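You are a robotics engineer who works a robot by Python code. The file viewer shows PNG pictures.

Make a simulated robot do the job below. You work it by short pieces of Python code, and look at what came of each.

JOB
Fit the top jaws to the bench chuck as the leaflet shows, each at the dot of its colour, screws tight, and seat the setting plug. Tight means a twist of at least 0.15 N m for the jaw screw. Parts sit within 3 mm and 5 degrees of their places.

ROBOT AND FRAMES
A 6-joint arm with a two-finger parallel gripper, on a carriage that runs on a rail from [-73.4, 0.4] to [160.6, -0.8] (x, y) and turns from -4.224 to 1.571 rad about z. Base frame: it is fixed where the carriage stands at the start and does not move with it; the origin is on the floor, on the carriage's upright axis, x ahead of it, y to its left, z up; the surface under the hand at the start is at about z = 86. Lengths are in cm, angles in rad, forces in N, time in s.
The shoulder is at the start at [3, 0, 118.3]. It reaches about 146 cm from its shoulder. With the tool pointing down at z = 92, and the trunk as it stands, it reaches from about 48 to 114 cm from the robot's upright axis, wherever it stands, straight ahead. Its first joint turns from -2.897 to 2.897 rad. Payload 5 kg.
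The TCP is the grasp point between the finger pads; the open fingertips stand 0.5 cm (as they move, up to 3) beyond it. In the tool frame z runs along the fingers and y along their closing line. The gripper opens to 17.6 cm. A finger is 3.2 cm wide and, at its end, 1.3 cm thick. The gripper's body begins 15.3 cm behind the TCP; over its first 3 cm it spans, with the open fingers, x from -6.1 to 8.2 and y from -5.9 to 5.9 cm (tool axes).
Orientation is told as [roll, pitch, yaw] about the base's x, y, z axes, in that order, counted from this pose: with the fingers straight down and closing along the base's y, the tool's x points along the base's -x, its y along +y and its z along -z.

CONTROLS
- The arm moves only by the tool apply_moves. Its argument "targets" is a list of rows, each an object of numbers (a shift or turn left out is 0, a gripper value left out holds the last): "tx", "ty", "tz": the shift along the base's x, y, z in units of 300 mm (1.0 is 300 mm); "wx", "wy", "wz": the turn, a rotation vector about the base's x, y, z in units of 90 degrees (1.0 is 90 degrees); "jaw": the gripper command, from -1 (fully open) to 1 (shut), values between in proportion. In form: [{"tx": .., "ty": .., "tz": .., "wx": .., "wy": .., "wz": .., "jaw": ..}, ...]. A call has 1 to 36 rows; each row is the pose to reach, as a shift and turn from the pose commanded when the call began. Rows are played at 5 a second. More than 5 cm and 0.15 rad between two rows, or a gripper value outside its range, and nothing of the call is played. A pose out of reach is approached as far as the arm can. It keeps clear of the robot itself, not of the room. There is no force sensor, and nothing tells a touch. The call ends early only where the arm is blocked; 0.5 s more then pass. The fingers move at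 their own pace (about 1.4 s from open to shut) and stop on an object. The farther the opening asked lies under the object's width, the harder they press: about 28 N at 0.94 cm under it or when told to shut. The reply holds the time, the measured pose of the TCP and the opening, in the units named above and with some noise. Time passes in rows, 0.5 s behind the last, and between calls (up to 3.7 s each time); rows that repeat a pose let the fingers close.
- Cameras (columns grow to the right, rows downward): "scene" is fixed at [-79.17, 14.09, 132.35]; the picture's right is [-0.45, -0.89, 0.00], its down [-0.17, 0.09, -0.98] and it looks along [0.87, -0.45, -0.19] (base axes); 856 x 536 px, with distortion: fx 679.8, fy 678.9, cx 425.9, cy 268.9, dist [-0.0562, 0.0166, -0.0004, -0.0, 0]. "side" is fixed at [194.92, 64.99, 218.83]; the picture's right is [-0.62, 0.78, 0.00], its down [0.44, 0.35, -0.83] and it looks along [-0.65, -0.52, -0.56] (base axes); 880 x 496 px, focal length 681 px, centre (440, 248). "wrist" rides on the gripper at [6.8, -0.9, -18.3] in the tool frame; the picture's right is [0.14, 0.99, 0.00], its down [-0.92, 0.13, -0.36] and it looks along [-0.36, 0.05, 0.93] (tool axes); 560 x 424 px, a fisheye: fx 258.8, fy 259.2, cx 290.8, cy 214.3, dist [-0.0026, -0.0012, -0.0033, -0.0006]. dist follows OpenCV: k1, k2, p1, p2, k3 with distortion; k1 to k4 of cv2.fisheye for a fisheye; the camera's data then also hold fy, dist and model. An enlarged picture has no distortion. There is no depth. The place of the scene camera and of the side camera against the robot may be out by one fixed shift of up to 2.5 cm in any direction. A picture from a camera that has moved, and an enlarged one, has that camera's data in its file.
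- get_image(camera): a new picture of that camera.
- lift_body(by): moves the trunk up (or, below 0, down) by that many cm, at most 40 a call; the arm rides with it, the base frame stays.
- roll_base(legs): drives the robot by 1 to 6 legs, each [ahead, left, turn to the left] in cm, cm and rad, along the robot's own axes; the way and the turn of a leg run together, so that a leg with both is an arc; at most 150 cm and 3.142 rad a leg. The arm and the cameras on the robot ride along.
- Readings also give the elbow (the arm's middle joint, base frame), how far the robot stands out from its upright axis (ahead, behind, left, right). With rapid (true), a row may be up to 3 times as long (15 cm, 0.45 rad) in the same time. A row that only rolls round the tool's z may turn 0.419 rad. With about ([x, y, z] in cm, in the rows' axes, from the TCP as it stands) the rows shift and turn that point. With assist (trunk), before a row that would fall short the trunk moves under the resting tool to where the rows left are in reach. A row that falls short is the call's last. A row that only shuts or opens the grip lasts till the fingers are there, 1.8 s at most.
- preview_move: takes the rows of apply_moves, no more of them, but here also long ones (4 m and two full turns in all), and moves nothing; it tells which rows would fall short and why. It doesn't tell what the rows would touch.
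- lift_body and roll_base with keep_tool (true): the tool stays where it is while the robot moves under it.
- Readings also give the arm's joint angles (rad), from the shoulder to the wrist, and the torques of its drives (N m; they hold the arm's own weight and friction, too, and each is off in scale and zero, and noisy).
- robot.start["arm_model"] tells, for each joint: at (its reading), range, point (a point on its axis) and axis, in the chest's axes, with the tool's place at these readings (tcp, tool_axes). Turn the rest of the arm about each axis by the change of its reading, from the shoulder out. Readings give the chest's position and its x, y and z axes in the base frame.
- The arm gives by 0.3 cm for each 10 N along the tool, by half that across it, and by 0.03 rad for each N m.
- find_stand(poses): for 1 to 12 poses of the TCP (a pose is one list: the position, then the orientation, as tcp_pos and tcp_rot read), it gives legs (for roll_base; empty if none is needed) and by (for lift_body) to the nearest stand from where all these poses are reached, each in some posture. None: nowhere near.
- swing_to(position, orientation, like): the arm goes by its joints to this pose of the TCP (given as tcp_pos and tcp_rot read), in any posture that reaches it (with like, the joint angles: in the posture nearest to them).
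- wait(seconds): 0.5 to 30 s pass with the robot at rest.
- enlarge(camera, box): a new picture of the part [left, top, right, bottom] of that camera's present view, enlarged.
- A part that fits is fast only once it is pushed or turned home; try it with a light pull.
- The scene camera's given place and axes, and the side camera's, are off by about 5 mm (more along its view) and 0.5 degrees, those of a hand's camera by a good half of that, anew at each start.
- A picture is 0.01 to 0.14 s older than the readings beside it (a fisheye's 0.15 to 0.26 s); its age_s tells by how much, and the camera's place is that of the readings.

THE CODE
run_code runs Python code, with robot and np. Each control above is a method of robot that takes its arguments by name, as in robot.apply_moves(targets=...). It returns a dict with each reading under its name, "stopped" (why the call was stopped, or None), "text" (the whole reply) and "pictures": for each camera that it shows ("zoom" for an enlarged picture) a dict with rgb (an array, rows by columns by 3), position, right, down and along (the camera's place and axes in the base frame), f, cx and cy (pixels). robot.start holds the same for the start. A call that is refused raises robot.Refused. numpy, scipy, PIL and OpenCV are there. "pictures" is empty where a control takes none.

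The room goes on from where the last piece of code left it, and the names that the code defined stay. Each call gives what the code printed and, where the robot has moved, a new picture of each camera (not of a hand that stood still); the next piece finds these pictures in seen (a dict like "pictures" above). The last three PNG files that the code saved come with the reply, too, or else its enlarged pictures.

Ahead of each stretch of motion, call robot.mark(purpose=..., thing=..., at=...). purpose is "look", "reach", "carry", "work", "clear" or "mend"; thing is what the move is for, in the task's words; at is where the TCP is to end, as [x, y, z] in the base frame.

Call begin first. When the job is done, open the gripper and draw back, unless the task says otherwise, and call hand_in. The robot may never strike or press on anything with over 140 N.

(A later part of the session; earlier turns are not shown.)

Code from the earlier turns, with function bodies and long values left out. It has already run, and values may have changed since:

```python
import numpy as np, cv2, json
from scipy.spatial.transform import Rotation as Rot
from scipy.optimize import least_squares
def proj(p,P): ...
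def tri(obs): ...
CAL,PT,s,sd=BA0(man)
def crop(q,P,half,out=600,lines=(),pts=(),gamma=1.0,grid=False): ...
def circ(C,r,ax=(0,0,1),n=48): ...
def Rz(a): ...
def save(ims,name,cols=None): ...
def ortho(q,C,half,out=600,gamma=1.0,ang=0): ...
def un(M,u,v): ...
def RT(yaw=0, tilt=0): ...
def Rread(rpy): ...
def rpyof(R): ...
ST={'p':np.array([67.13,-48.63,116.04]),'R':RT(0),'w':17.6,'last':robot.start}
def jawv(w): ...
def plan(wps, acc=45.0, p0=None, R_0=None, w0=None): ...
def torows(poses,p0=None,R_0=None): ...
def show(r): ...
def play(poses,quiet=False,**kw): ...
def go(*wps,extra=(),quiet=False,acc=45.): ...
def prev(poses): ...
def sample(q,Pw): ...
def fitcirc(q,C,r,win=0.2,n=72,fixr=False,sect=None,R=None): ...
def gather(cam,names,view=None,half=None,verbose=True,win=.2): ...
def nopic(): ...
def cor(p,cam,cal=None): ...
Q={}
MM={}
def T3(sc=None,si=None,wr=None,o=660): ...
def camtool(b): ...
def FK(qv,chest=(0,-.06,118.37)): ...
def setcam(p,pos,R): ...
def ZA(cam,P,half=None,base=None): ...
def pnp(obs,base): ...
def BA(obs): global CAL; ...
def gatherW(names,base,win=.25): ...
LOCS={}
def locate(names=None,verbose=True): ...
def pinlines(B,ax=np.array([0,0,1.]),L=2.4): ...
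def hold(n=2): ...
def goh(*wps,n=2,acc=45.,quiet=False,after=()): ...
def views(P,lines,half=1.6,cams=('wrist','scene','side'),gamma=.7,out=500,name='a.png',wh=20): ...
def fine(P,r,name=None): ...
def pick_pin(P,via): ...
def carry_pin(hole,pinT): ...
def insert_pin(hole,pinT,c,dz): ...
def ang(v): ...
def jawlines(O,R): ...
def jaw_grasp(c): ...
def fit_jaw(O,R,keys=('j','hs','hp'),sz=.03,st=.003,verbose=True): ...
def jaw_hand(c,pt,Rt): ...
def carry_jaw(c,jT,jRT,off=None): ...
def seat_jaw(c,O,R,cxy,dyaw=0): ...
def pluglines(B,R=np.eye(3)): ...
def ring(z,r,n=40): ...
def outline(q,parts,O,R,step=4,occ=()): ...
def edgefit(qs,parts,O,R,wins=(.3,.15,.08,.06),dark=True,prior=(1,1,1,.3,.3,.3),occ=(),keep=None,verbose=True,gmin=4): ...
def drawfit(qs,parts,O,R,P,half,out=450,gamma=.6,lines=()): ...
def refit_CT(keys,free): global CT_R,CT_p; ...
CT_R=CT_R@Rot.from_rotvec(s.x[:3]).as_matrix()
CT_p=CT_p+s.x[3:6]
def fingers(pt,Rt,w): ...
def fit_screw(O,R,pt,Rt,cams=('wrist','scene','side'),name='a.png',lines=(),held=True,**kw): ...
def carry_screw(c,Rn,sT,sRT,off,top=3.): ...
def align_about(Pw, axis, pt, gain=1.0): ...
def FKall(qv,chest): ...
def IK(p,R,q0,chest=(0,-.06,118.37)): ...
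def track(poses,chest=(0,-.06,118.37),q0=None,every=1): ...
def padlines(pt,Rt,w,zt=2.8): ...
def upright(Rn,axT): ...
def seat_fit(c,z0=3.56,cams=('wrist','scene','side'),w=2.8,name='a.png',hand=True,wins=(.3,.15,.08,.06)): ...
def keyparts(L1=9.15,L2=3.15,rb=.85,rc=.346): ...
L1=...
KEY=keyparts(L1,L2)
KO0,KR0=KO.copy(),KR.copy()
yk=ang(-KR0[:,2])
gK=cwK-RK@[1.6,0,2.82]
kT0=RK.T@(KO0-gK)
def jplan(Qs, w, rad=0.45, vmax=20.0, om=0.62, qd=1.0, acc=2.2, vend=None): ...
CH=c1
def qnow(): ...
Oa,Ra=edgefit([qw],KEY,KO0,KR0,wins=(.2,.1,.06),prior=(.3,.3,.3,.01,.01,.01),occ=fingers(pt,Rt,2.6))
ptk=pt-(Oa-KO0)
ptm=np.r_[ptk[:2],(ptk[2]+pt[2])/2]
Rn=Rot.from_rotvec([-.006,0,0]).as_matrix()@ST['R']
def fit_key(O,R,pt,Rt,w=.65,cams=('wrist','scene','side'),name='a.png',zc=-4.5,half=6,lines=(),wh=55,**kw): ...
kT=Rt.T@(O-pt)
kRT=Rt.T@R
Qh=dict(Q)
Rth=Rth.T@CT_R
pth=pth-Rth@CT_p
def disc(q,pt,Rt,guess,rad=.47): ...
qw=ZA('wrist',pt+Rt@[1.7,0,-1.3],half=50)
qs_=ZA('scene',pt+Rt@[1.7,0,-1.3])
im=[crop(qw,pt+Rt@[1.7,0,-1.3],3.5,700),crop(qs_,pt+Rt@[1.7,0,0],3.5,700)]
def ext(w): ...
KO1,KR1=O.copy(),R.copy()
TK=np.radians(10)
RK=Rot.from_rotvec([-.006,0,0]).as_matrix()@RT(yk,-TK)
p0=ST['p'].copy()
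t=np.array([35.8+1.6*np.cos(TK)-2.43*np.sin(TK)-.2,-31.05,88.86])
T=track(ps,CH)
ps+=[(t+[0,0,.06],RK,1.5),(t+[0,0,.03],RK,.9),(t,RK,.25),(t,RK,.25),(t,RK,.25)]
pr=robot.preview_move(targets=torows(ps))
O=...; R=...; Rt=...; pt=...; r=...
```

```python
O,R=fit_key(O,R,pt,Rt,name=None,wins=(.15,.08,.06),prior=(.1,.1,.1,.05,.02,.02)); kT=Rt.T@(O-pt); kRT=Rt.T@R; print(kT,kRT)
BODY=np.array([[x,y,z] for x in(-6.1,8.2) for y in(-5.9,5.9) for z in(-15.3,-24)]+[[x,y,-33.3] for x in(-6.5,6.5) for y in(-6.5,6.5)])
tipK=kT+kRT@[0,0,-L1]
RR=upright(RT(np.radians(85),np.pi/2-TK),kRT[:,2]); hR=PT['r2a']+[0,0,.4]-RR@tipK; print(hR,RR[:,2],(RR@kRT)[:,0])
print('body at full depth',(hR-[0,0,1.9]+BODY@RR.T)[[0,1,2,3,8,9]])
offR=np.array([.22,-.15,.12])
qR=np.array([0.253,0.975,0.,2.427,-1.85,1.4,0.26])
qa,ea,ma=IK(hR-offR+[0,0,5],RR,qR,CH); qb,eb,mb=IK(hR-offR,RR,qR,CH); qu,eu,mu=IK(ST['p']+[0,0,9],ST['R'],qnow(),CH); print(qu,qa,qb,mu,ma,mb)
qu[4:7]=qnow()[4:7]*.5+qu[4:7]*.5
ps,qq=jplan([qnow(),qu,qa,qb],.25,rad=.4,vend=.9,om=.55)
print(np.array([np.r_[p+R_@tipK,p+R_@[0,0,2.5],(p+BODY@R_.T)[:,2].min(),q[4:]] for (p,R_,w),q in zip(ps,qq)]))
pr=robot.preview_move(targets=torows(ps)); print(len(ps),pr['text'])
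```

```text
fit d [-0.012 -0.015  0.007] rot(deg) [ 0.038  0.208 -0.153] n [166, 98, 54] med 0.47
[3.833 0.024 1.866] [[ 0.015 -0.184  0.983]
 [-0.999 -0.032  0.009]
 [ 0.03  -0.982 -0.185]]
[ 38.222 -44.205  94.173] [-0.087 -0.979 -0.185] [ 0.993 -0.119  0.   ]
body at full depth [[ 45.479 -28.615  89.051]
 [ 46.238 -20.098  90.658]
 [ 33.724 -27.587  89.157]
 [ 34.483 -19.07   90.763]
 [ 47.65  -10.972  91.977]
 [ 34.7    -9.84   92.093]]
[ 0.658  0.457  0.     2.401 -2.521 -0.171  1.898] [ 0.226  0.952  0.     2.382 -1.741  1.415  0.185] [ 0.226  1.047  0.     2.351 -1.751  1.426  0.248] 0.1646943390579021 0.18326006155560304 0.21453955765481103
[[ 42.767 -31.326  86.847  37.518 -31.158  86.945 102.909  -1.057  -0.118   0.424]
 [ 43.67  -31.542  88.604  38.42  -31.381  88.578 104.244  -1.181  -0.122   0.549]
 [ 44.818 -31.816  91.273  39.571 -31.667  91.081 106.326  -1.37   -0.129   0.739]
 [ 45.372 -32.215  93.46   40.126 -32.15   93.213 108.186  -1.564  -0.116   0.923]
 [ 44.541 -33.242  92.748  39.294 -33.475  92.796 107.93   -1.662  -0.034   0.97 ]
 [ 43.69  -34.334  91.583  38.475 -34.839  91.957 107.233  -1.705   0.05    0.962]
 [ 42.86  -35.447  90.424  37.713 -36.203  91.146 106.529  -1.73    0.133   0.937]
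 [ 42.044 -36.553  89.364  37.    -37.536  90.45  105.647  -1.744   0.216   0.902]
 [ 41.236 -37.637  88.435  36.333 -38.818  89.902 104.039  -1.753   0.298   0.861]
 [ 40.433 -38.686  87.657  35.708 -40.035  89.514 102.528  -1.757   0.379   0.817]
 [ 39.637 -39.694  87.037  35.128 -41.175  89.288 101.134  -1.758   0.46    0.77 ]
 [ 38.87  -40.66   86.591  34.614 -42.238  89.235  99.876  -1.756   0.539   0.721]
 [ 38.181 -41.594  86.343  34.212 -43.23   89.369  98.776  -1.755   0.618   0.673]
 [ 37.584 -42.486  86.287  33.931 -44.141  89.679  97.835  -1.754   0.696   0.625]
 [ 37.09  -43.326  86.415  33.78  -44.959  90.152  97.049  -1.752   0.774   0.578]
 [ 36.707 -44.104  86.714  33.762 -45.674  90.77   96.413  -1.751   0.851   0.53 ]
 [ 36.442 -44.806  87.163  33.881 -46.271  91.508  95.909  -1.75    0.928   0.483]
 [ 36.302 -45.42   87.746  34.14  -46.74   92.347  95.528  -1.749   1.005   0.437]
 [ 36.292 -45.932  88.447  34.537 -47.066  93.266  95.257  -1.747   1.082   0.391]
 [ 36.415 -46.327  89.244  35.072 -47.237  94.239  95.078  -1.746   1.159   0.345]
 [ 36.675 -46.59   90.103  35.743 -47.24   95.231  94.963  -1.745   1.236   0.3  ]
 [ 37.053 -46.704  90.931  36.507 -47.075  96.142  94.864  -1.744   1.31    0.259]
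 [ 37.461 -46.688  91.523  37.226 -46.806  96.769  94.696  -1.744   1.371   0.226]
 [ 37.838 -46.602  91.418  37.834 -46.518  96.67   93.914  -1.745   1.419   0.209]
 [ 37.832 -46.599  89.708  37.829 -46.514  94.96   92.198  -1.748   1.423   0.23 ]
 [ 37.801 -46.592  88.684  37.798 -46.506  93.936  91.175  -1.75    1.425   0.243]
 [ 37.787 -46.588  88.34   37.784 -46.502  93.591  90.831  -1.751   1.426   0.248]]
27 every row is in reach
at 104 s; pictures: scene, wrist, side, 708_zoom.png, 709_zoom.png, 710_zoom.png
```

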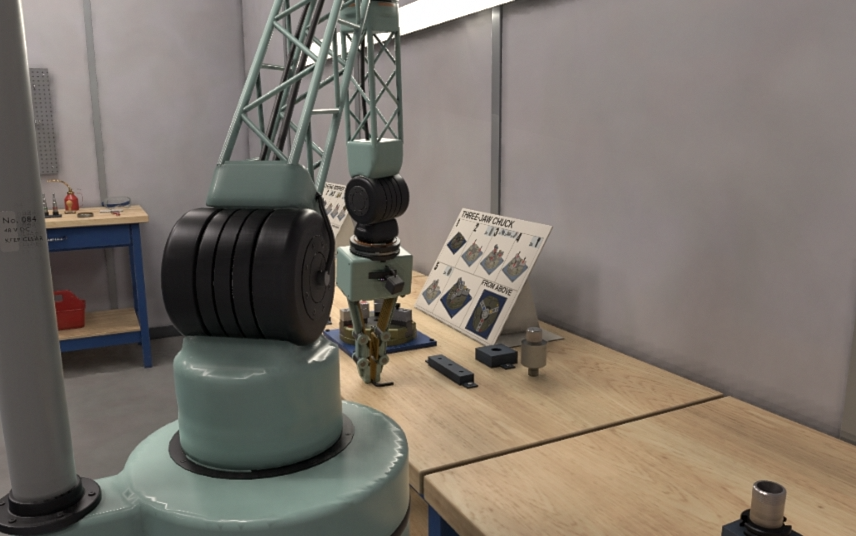

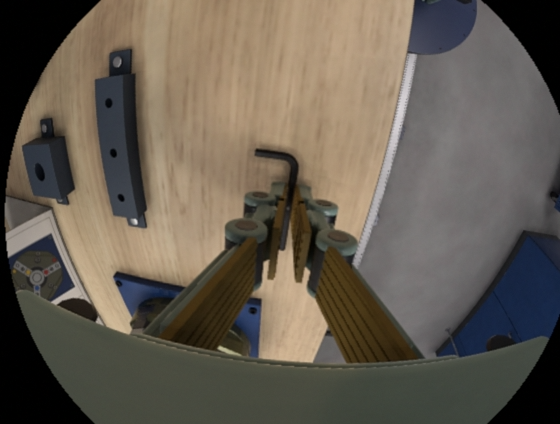

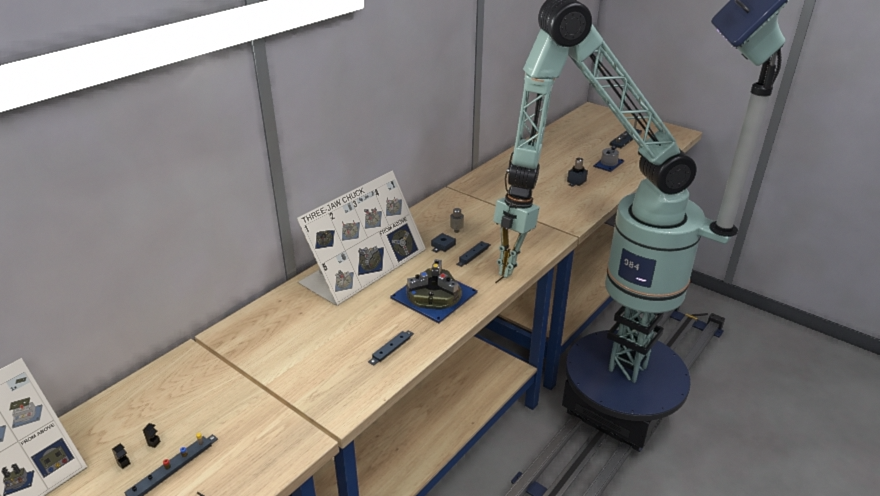

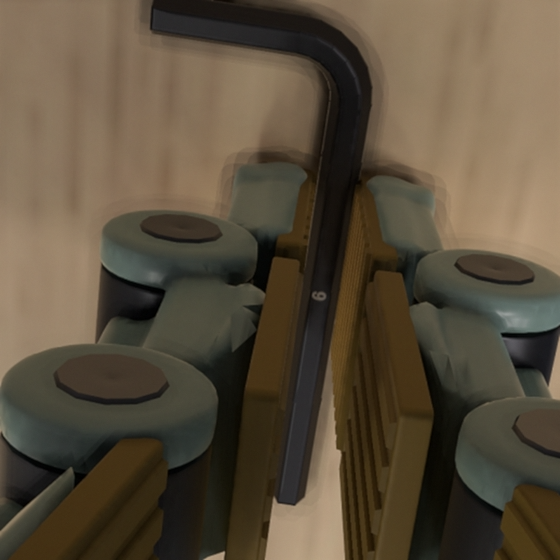

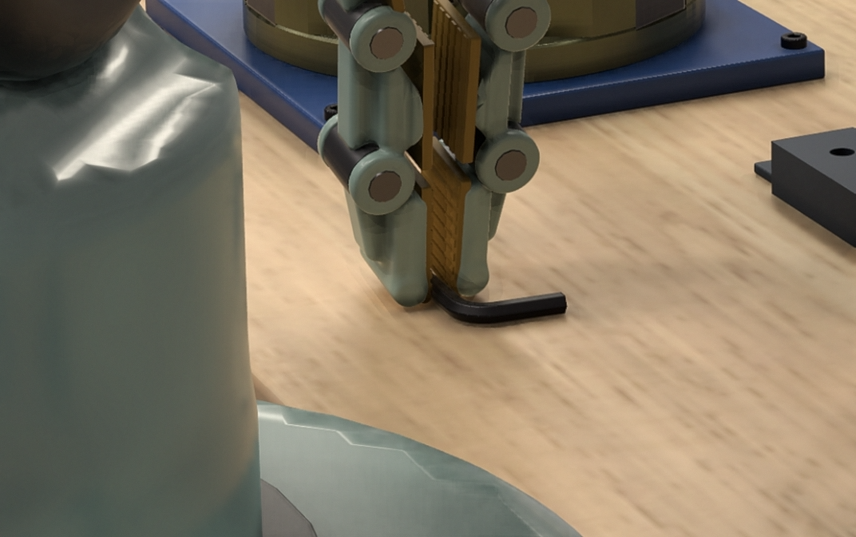

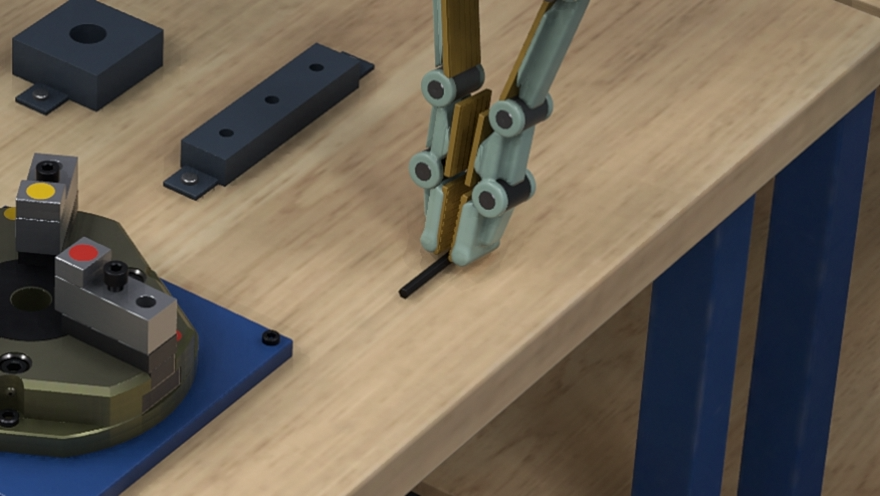

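```python
def hplan(Qs,w,rads=None,vmax=20.,om=.6,qd=1.0,acc=2.2,vend=None):
    # waypoints given by joints; the TCP runs on a rounded line, the wrist joints run evenly
    V=[np.r_[FKall(q,CH)[0],q[4:7]] for q in Qs]; n=len(V)-1; D=[]; rads=rads or [.45]*(n+1)
    Ls=[np.linalg.norm((V[i+1]-V[i])[:3]) for i in range(n)]
    for i in range(n):
        t0=min(rads[i]/Ls[i],.5) if i>0 else 0; t1=1-min(rads[i+1]/Ls[i],.5) if i<n-1 else 1
        for t in np.linspace(t0,t1,20,endpoint=(i==n-1)): D.append(V[i]+(V[i+1]-V[i])*t)
        if i<n-1:
            a=V[i]+(V[i+1]-V[i])*t1; c=V[i+1]+(V[i+2]-V[i+1])*min(rads[i+1]/Ls[i+1],.5)
            for s in np.linspace(0,1,16,endpoint=False): D.append((1-s)**2*a+2*s*(1-s)*V[i+1]+s*s*c)
    q=np.array(Qs[0],float); QQ=[]
    for v in D:
        q=q.copy(); q[4:7]=v[3:]
        def res(x): q[[0,1,3]]=x; return FKall(q,CH)[0]-v[:3]
        q[[0,1,3]]=least_squares(res,q[[0,1,3]].copy()).x; QQ.append(q.copy())
    D=QQ; F=[FKall(q,CH)[:2] for q in D]
    dt=np.array([max(np.linalg.norm(b[0]-a[0])/vmax,Rot.from_matrix(b[1]@a[1].T).magnitude()/om,np.abs(y-x).max()/qd,1e-6) for a,b,x,y in zip(F[:-1],F[1:],D[:-1],D[1:])])
    S=np.r_[0,np.cumsum(dt)]; v=np.minimum(1,np.minimum(np.sqrt(2*acc*S),np.sqrt(2*(vend or acc)*(S[-1]-S))))
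    T=np.r_[0,np.cumsum(2*dt/np.maximum(v[:-1]+v[1:],1e-6))]; N=int(np.ceil(T[-1]/.2)); D=np.array(D)
    qq=np.array([[np.interp(t,T,D[:,j]) for j in range(7)] for t in np.linspace(0,T[-1],N+1)[1:]])
    return [FKall(q,CH)[:2]+(w,) for q in qq],qq
qu=IK(ST['p']+[0,0,7],ST['R'],qnow(),CH)[0]; qu[4:7]=qnow()[4:7]*.7+qu[4:7]*.3
ps,qq=hplan([qnow(),qu,qa,qb],.25,rads=[0,3,3,0],vend=.8,om=.55,acc=1.2)
A=np.array([np.r_[p+R_@tipK,p+R_@[0,0,2.5],(p+BODY@R_.T)[:,2].min(),q[3:]] for (p,R_,w),q in zip(ps,qq)]); print(A)
pr=robot.preview_move(targets=torows(ps)); print(len(ps),pr['text'])
if 'every row is in reach' in pr['text'] and A[4:-4,2].min()>90:
    robot.mark(purpose='carry',thing='hex key',at=[float(v) for v in hR-[0,0,1.8]])
    r=play(ps+[ps[-1]]*2); pt,Rt=locate()
    O,R=fit_key(pt+Rt@kT,Rt@kRT,pt,Rt,wins=(.3,.15,.08,.06),prior=(.3,.3,.3,.1,.1,.1),lines=[circ(PT['r2a'],.43)],zc=-5.2); print('tip-hole',O+R@[0,0,-L1]-PT['r2a'],R[:,2],Rt.T@(O-pt))
else: nopic()
```

```text
[[ 42.634 -31.342  86.719  37.385 -31.171  86.83  102.817   2.43   -1.036  -0.117   0.403]
 [ 43.209 -31.627  88.07   37.96  -31.456  88.091 103.836   2.428  -1.099  -0.118   0.466]
 [ 44.168 -32.1    90.332  38.92  -31.934  90.204 105.536   2.424  -1.205  -0.119   0.572]
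 [ 45.262 -32.792  93.037  40.014 -32.76   92.822 107.69    2.412  -1.339  -0.094   0.691]
 [ 45.429 -33.358  93.782  40.186 -33.671  93.789 108.607   2.4    -1.399  -0.016   0.704]
 [ 45.35  -33.861  93.994  40.143 -34.49   94.288 109.133   2.392  -1.435   0.064   0.692]
 [ 45.148 -34.353  93.981  40.013 -35.268  94.603 109.506   2.385  -1.461   0.144   0.67 ]
 [ 44.873 -34.861  93.856  39.847 -36.026  94.837 109.804   2.38   -1.482   0.224   0.643]
 [ 44.534 -35.39   93.653  39.652 -36.767  95.016 108.933   2.375  -1.5     0.304   0.612]
 [ 44.162 -35.954  93.442  39.461 -37.504  95.2   107.998   2.372  -1.517   0.383   0.582]
 [ 43.758 -36.558  93.235  39.274 -38.237  95.395 107.014   2.369  -1.535   0.463   0.551]
 [ 43.329 -37.201  93.043  39.096 -38.965  95.603 105.999   2.367  -1.552   0.542   0.521]
 [ 42.878 -37.883  92.871  38.926 -39.686  95.825 104.963   2.366  -1.569   0.62    0.491]
 [ 42.406 -38.603  92.725  38.766 -40.399  96.059 103.92    2.365  -1.586   0.698   0.46 ]
 [ 41.918 -39.359  92.609  38.616 -41.103  96.304 102.88    2.365  -1.603   0.776   0.43 ]
 [ 41.415 -40.15   92.53   38.477 -41.798  96.559 101.857   2.366  -1.62    0.854   0.401]
 [ 40.903 -40.973  92.491  38.348 -42.483  96.825 100.86    2.368  -1.636   0.931   0.371]
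 [ 40.385 -41.828  92.497  38.23  -43.159  97.098  99.902   2.37   -1.653   1.009   0.341]
 [ 39.861 -42.712  92.53   38.119 -43.827  97.358  98.971   2.372  -1.67    1.087   0.311]
 [ 39.343 -43.619  92.554  38.024 -44.484  97.564  98.038   2.374  -1.687   1.165   0.282]
 [ 38.836 -44.535  92.527  37.937 -45.125  97.668  97.082   2.375  -1.704   1.243   0.255]
 [ 38.398 -45.359  92.4    37.87  -45.686  97.616  96.149   2.376  -1.72    1.313   0.232]
 [ 38.047 -46.045  92.086  37.819 -46.144  97.332  95.188   2.375  -1.733   1.372   0.216]
 [ 37.788 -46.569  91.125  37.784 -46.491  96.377  93.642   2.369  -1.745   1.418   0.213]
 [ 37.781 -46.587  89.58   37.783 -46.502  94.832  92.067   2.36   -1.748   1.423   0.232]
 [ 37.785 -46.588  88.653  37.784 -46.502  93.904  91.143   2.353  -1.75    1.425   0.244]
 [ 37.787 -46.588  88.34   37.784 -46.502  93.591  90.831   2.351  -1.751   1.426   0.248]]
27 every row is in reach
t 109.7 tcp [ 38.04 -44.04  94.1 ] d [0.038 0.015 0.047] rot [0.032, 1.382, 1.518] e [ 0.003 -0.003  0.003] w 0.67 stop None 
  q [0.227, 1.044, 0.0, 2.353, -1.756, 1.424, 0.25] tau [3.76, -39.7, -4.76, 4.95, 0.74, 1.81, 0.74]
loc [] e -1.00 dx [0. 0. 0.] [0. 0. 0.] 
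  tool [ 38.174 -44.077  94.12 ] -cmd [ 0.172 -0.022  0.067] rot-cmd(mrad) [ 3.853 -3.203 -2.174]
fit d [-0.034 -0.136 -0.122] rot(deg) [ -2.707  -0.759 -18.569] n [71, 115, 56] med 0.45
tip-hole [-0.009 -0.44   0.225] [-0.01   0.046  0.999] [3.739 0.045 2.025]
at 110 s; pictures: scene, wrist, side, a.png
```

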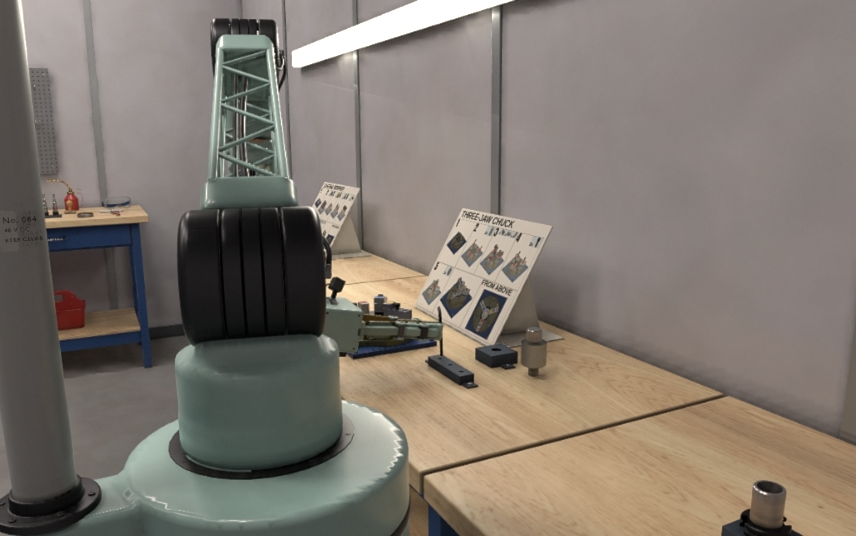

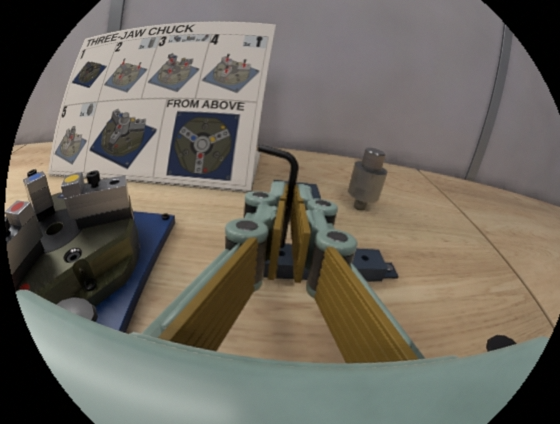

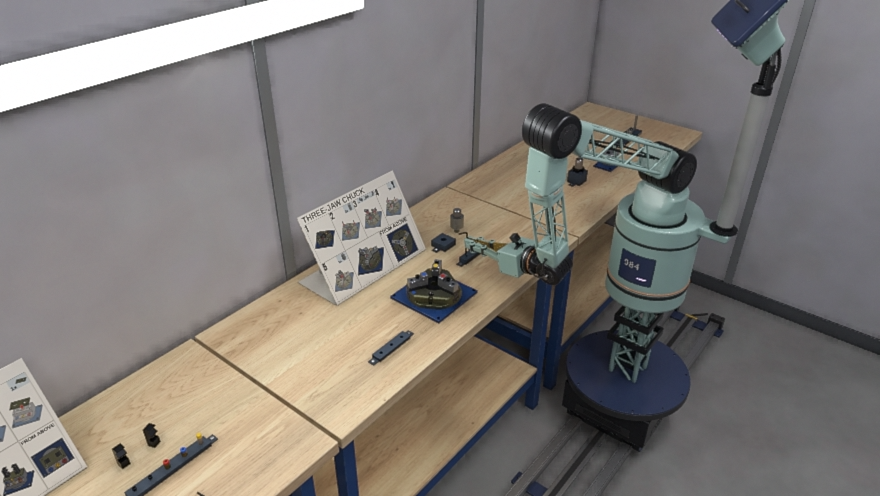

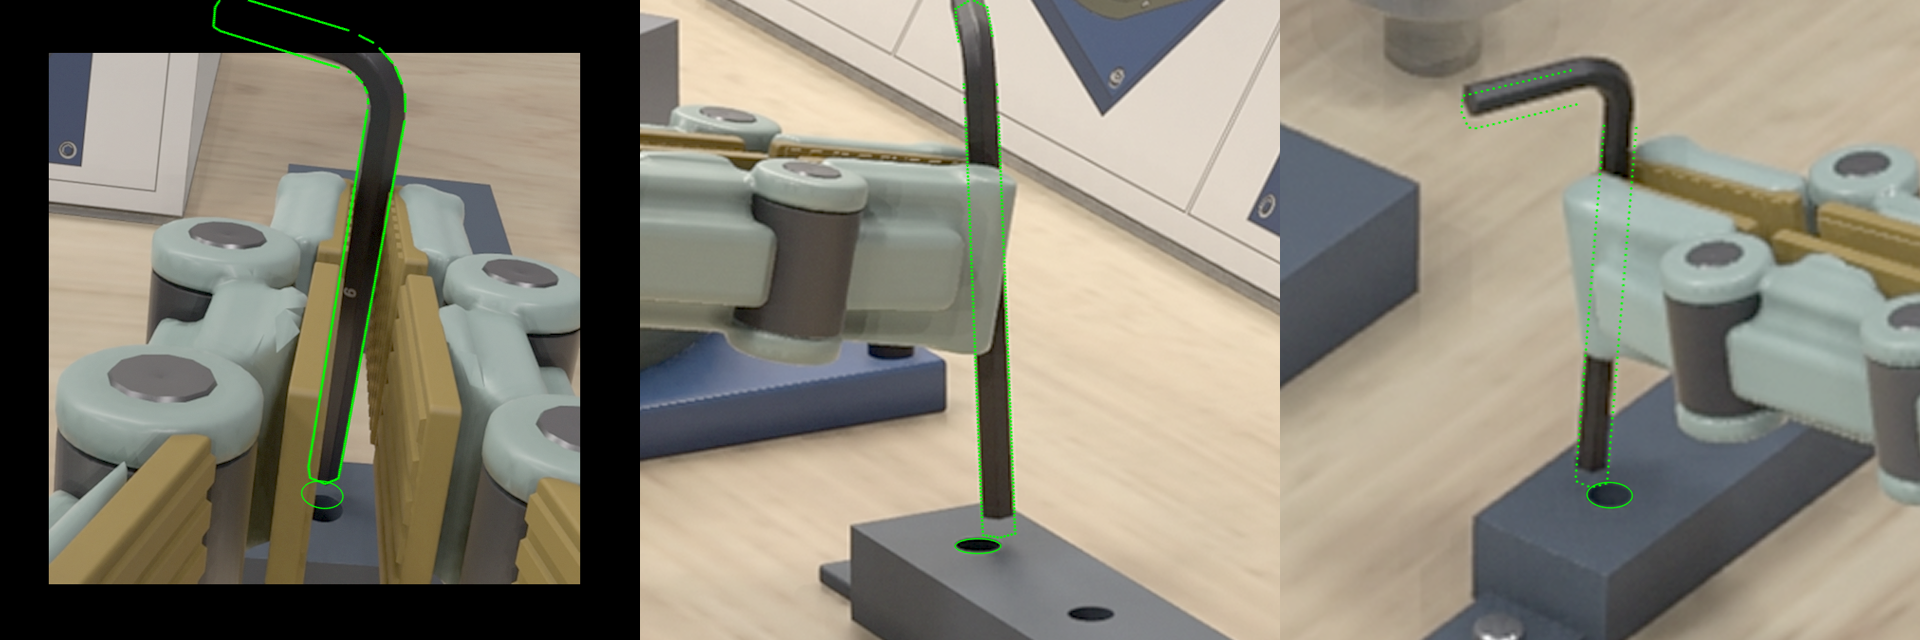

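```python
O,R=fit_key(O+[0,0,.33],R,pt,Rt,cams=('scene','side'),wins=(.3,.15,.08,.06),prior=(.3,.3,.3,.1,.1,.2),lines=[circ(PT['r2a'],.43)],zc=-4.6); print('tip-hole',O+R@[0,0,-L1]-PT['r2a'],R[:,2],np.degrees(ang(R[:,0])),Rt.T@(O-pt))
```

```text
fit d [0.043 0.006 0.006] rot(deg) [-0.008  0.212  1.485] n [156, 90] med 0.58
tip-hole [ 0.011 -0.433  0.561] [-0.007  0.046  0.999] -23.98860637384584 [4.068 0.004 1.952]
at 110 s; pictures: a.png
```

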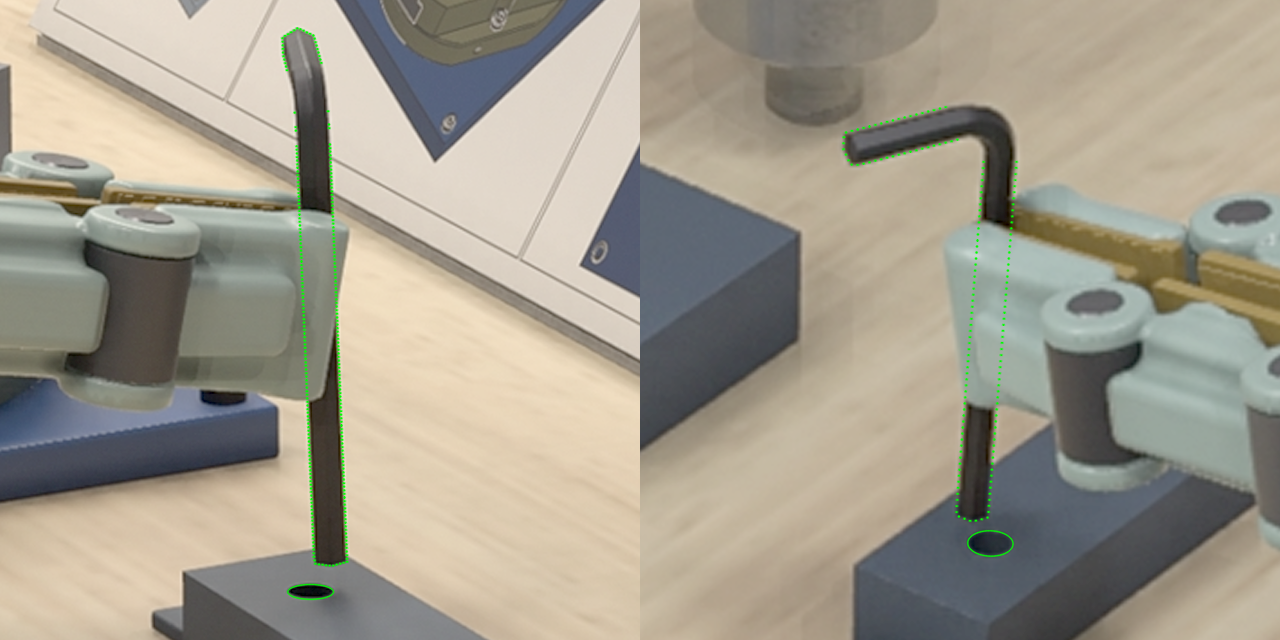

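```python
tip=O+R@[0,0,-L1]; p0=ST['p'].copy(); Rp=ST['R']
p1,R1=align_about(tip,R[:,2],pt,.9); d=PT['r2a']+[0,0,.17]-tip; p1=p1+d
r=goh(dict(p=p1,R=R1,v=2,om=.12))
D=R1@Rp.T; Og=tip+d+D@R@[0,0,L1]; pt,Rt=pt+(p1-p0),D@Rt
O,R=fit_key(Og,D@R,pt,Rt,cams=('scene','side'),wins=(.2,.12,.08,.06),prior=(.3,.3,.3,.1,.1,.2),lines=[circ(PT['r2a'],.43)],zc=-4.6); print('tip-hole',O+R@[0,0,-L1]-PT['r2a'],R[:,2],np.degrees(ang(R[:,0])),Rt.T@(O-pt))
```

```text
t 110.6 tcp [ 38.01 -43.89  93.92] d [-0.017 -0.039  0.136] rot [0.092, 1.347, 1.575] e [-0.003  0.002  0.001] w 0.67 stop None 
  q [0.229, 1.028, 0.0, 2.356, -1.759, 1.388, 0.223] tau [3.59, -40.4, -2.85, 4.19, 0.83, 2.01, 0.96]
fit d [-0.006 -0.014  0.012] rot(deg) [-0.281  0.199 -0.023] n [155, 85] med 0.56
tip-hole [-0.037 -0.059  0.182] [0.003 0.009 1.   ] -24.039235555540294 [4.082 0.009 1.963]
at 111 s; pictures: scene, wrist, side, a.png
```

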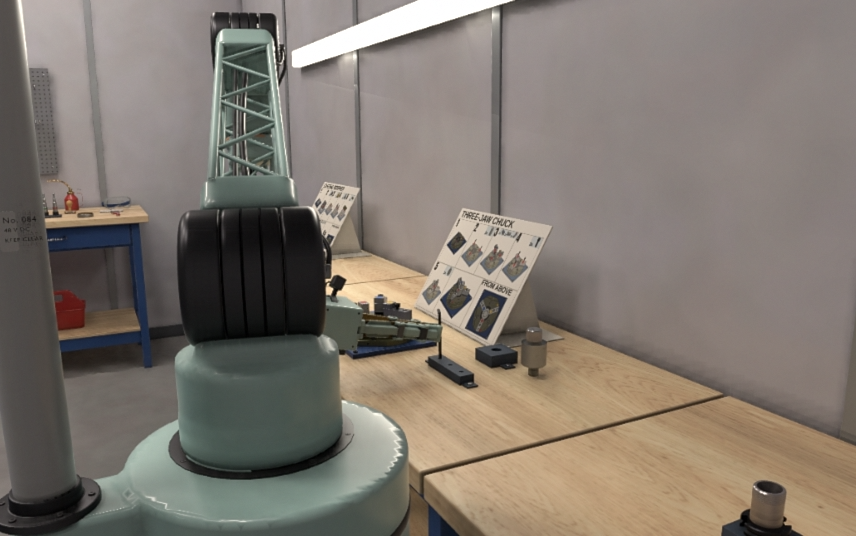

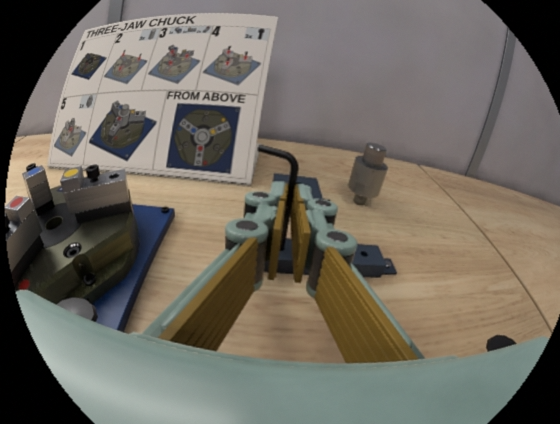

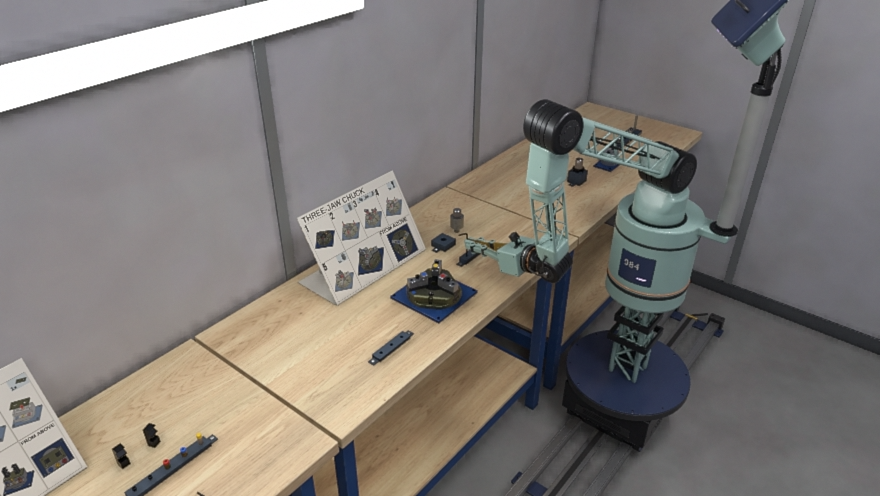

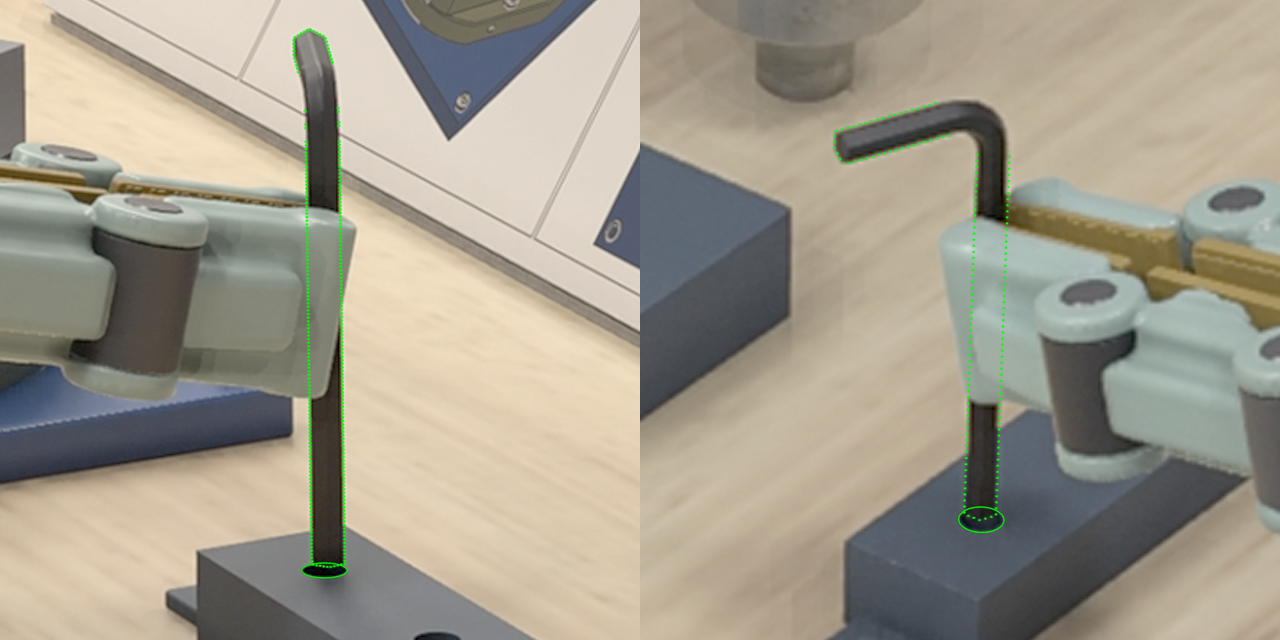

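```python
p0=ST['p'].copy(); c=np.array([.035,.055,0])
r=goh(dict(p=p0+c+[0,0,-.03],v=.5,r=.02),dict(p=p0+c+[0,0,-.18-1.42],v=2))
pt=pt+(ST['p']-p0)
O,R=fit_key(O+(ST['p']-p0),R,pt,Rt,cams=('scene','side'),wins=(.2,.12,.08,.06),prior=(.3,.3,.3,.1,.1,.2),lines=[circ(PT['r2a'],.43)],zc=-4.3,keep=lambda q,s:s[0][2]>-L1+1.8); print('tip-hole',O+R@[0,0,-L1]-PT['r2a'],R[:,2],np.degrees(ang(R[:,0])),Rt.T@(O-pt))
RACKPOSE=(ST['p'].copy(),ST['R'].copy(),np.array(r['joint angles']),O.copy(),R.copy(),pt.copy(),Rt.copy())
```

```text
t 112.1 tcp [ 38.05 -43.84  92.28] d [-0.012 -0.044  0.096] rot [0.079, 1.34, 1.562] e [ 0.004 -0.001  0.001] w 0.67 stop None 
  q [0.229, 1.054, 0.0, 2.346, -1.765, 1.386, 0.243] tau [3.82, -38.76, -3.14, 5.45, 1.1, 1.88, 0.7]
fit d [-0.06  -0.034 -0.05 ] rot(deg) [ 0.184 -0.301 -0.057] n [99, 56] med 0.56
tip-hole [-0.015 -0.008 -1.468] [-0.002  0.006  1.   ] -24.096662137406792 [4.042 0.065 2.013]
at 112 s; pictures: scene, wrist, side, a.png
```

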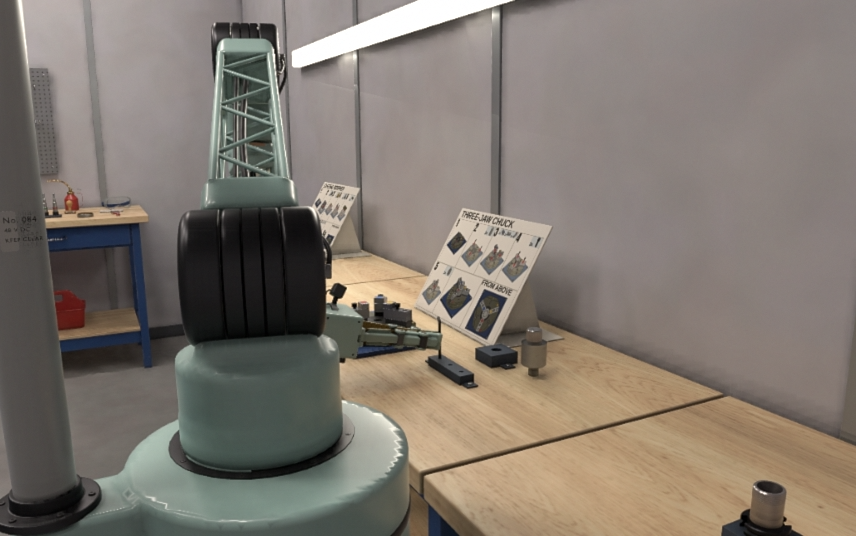

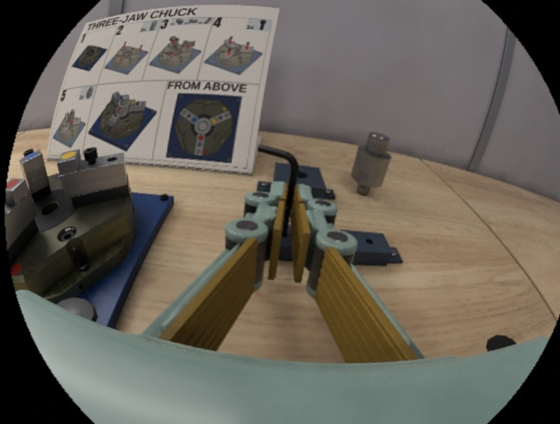

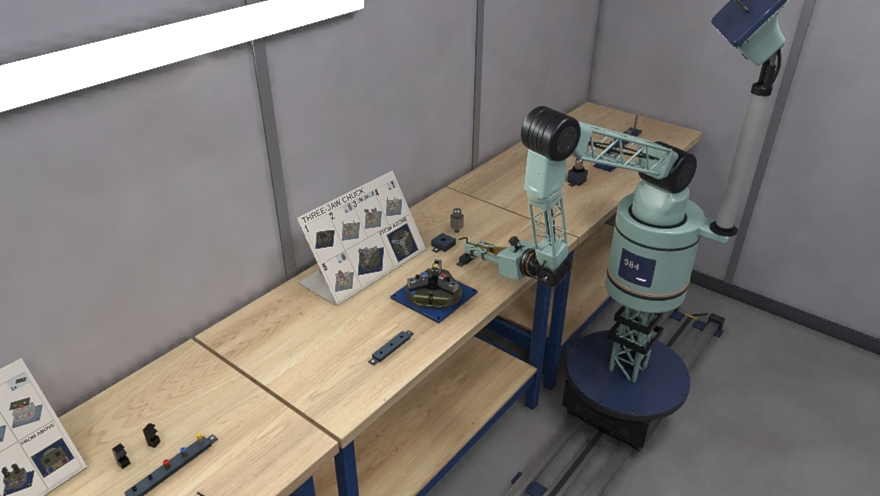

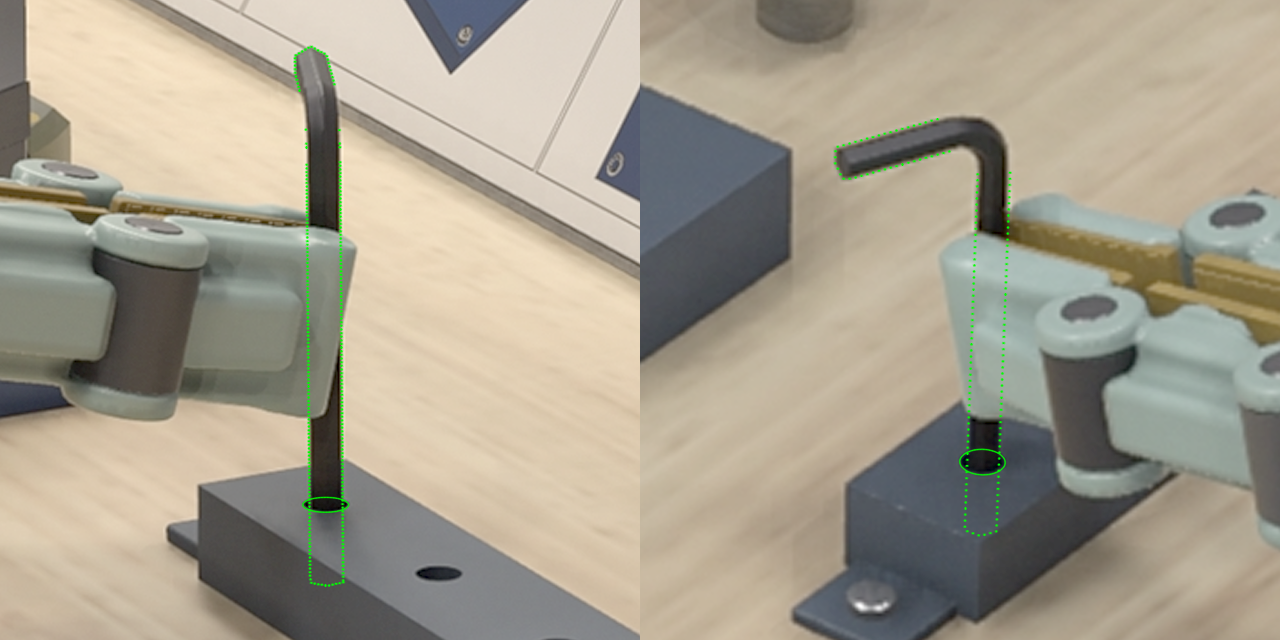

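```python
p0=ST['p'].copy(); Rp=ST['R']
robot.mark(purpose='clear',thing='hex key',at=[38.3,-40.,93.5])
play([(p0,Rp,.75),(p0,Rp,2.8)],quiet=True)
OFF=np.array([.22,-.05,.06])
ys=np.radians(-24); top=PT['r2a']+[0,0,L1-1.5]+Rz(ys)@[.9,0,0]
Rv=Rot.from_rotvec(Rz(ys)@[0,.09,0]).as_matrix()@RT(ys)
q0=qnow(); q1=IK(p0-Rp[:,2]*4.5+[0,0,.8],Rp,q0,CH)[0]
q3,e3,m3=IK(top+[0,0,4.3]-OFF,Rv,[.76,.6,0,2.1,0,.4,-.35],CH)
q2=q1*.45+q3*.55; 
def atpos(q,p):
    q=np.array(q,float)
    def res(x): q[[0,1,3]]=x; return FKall(q,CH)[0]-p
    q[[0,1,3]]=least_squares(res,q[[0,1,3]].copy()).x; return q
q2=atpos(q2,np.array([38.6,-40.,102.5]))
ps,qq=hplan([q0,q1,q2,q3],2.8,rads=[0,2,4,0],vend=.9,om=.6,acc=1.5)
A=np.array([np.r_[p+R_@[1.6,0,2.8],p+R_@[-1.6,0,2.8],q[3:]] for (p,R_,w),q in zip(ps,qq)]); print(A)
pr=robot.preview_move(targets=torows(ps)); print(len(ps),pr['text'])
near=(np.minimum(A[:,1],A[:,4])<-44.5)&(np.minimum(A[:,2],A[:,5])<96.7); near[:3]=False
if 'every row is in reach' in pr['text'] and not near.any():
    robot.mark(purpose='reach',thing='hex key',at=[float(v) for v in top])
    r=play(ps+[ps[-1]]*2); pt,Rt=locate()
    Rg_=Rot.from_rotvec(Rz(ys)@[0,.09,0]).as_matrix()@Rz(ys)
    O,R=fit_key(PT['r2a']+[0,0,-1.5]+Rg_@[-.07,0,L1],Rg_,pt,Rt,w=2.8,cams=('scene','side'),wins=(.6,.3,.15,.08,.06),prior=(.5,.5,.3,.1,.1,.3),lines=[circ(PT['r2a'],.43)],zc=-3.5,keep=lambda q,s:s[0][2]>-L1+1.8); print('tip-hole',O+R@[0,0,-L1]-PT['r2a'],R[:,2],np.degrees(ang(R[:,0])),Rt.T@(O-pt))
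else: nopic()
```

```text
[[ 37.861 -46.345  93.334  37.862 -45.625  90.216   2.348  -1.75    1.384   0.242]
 [ 38.006 -44.763  93.99   38.005 -44.042  90.872   2.356  -1.719   1.376   0.239]
 [ 37.991 -42.992  95.201  38.113 -42.258  92.089   2.338  -1.632   1.344   0.218]
 [ 37.695 -42.598  96.171  38.064 -41.834  93.086   2.293  -1.531   1.302   0.186]
 [ 37.38  -42.526  96.915  38.011 -41.734  93.88    2.249  -1.44    1.264   0.156]
 [ 37.083 -42.48   97.563  37.981 -41.669  94.601   2.208  -1.354   1.227   0.127]
 [ 36.816 -42.405  98.153  37.98  -41.587  95.287   2.171  -1.271   1.192   0.1  ]
 [ 36.572 -42.309  98.698  37.999 -41.499  95.951   2.138  -1.19    1.157   0.072]
 [ 36.371 -42.221  99.163  38.051 -41.437  96.555   2.108  -1.11    1.123   0.046]
 [ 36.206 -42.169  99.522  38.128 -41.433  97.071   2.081  -1.03    1.089   0.019]
 [ 36.087 -42.159  99.787  38.234 -41.493  97.51    2.056  -0.95    1.055  -0.008]
 [ 35.99  -42.201  99.949  38.344 -41.628  97.858   2.034  -0.869   1.021  -0.035]
 [ 35.95  -42.302 100.028  38.489 -41.847  98.134   2.014  -0.788   0.986  -0.062]
 [ 35.939 -42.474 100.002  38.638 -42.162  98.311   1.997  -0.705   0.951  -0.089]
 [ 35.963 -42.729  99.867  38.795 -42.583  98.383   1.983  -0.621   0.915  -0.118]
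 [ 36.03  -43.083  99.622  38.964 -43.127  98.346   1.972  -0.534   0.878  -0.146]
 [ 36.134 -43.553  99.251  39.138 -43.809  98.18    1.964  -0.446   0.84   -0.176]
 [ 36.275 -44.138  98.78   39.315 -44.625  97.907   1.958  -0.356   0.802  -0.206]
 [ 36.438 -44.738  98.318  39.479 -45.46   97.631   1.957  -0.266   0.764  -0.236]
 [ 36.596 -45.268  97.943  39.612 -46.193  97.405   1.959  -0.19    0.731  -0.261]
 [ 36.733 -45.705  97.656  39.713 -46.791  97.23    1.962  -0.13    0.705  -0.281]
 [ 36.836 -46.03   97.453  39.781 -47.232  97.105   1.965  -0.086   0.687  -0.296]
 [ 36.891 -46.202  97.349  39.816 -47.464  97.039   1.967  -0.062   0.677  -0.304]
 [ 36.923 -46.303  97.29   39.835 -47.6    97.003   1.968  -0.049   0.671  -0.308]]
24 every row is in reach
t 118.2 tcp [ 38.67 -47.08 100.12] d [ 0.061 -0.026  0.185] rot [0.003, 0.093, -0.418] e [0.004 0.002 0.001] w 2.78 stop None 
  q [0.768, 0.59, 0.0, 1.962, -0.047, 0.679, -0.311] tau [2.79, -38.9, -4.76, -12.98, -0.12, -0.59, 0.75]
loc ['bY', 'bR', 'r2a', 'r2b', 'r2c', 'blk', 'PY', 'PR'] e 0.80 dx [ 0.138  0.026 -0.08 ] [1.603 2.105 1.06 ] 
  tool [ 38.806 -47.11  100.02 ] -cmd [ 0.197 -0.056  0.085] rot-cmd(mrad) [ 5.325 -1.642 -0.962]
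fit d [ 0.475 -0.208 -0.115] rot(deg) [ 1.208  3.235 -1.655] n [212, 130] med 0.67
tip-hole [-0.088  0.04  -1.543] [ 0.137 -0.061  0.989] -25.687683794304704 [-0.792 -0.007  4.417]
at 118 s; pictures: scene, wrist, side, a.png
```

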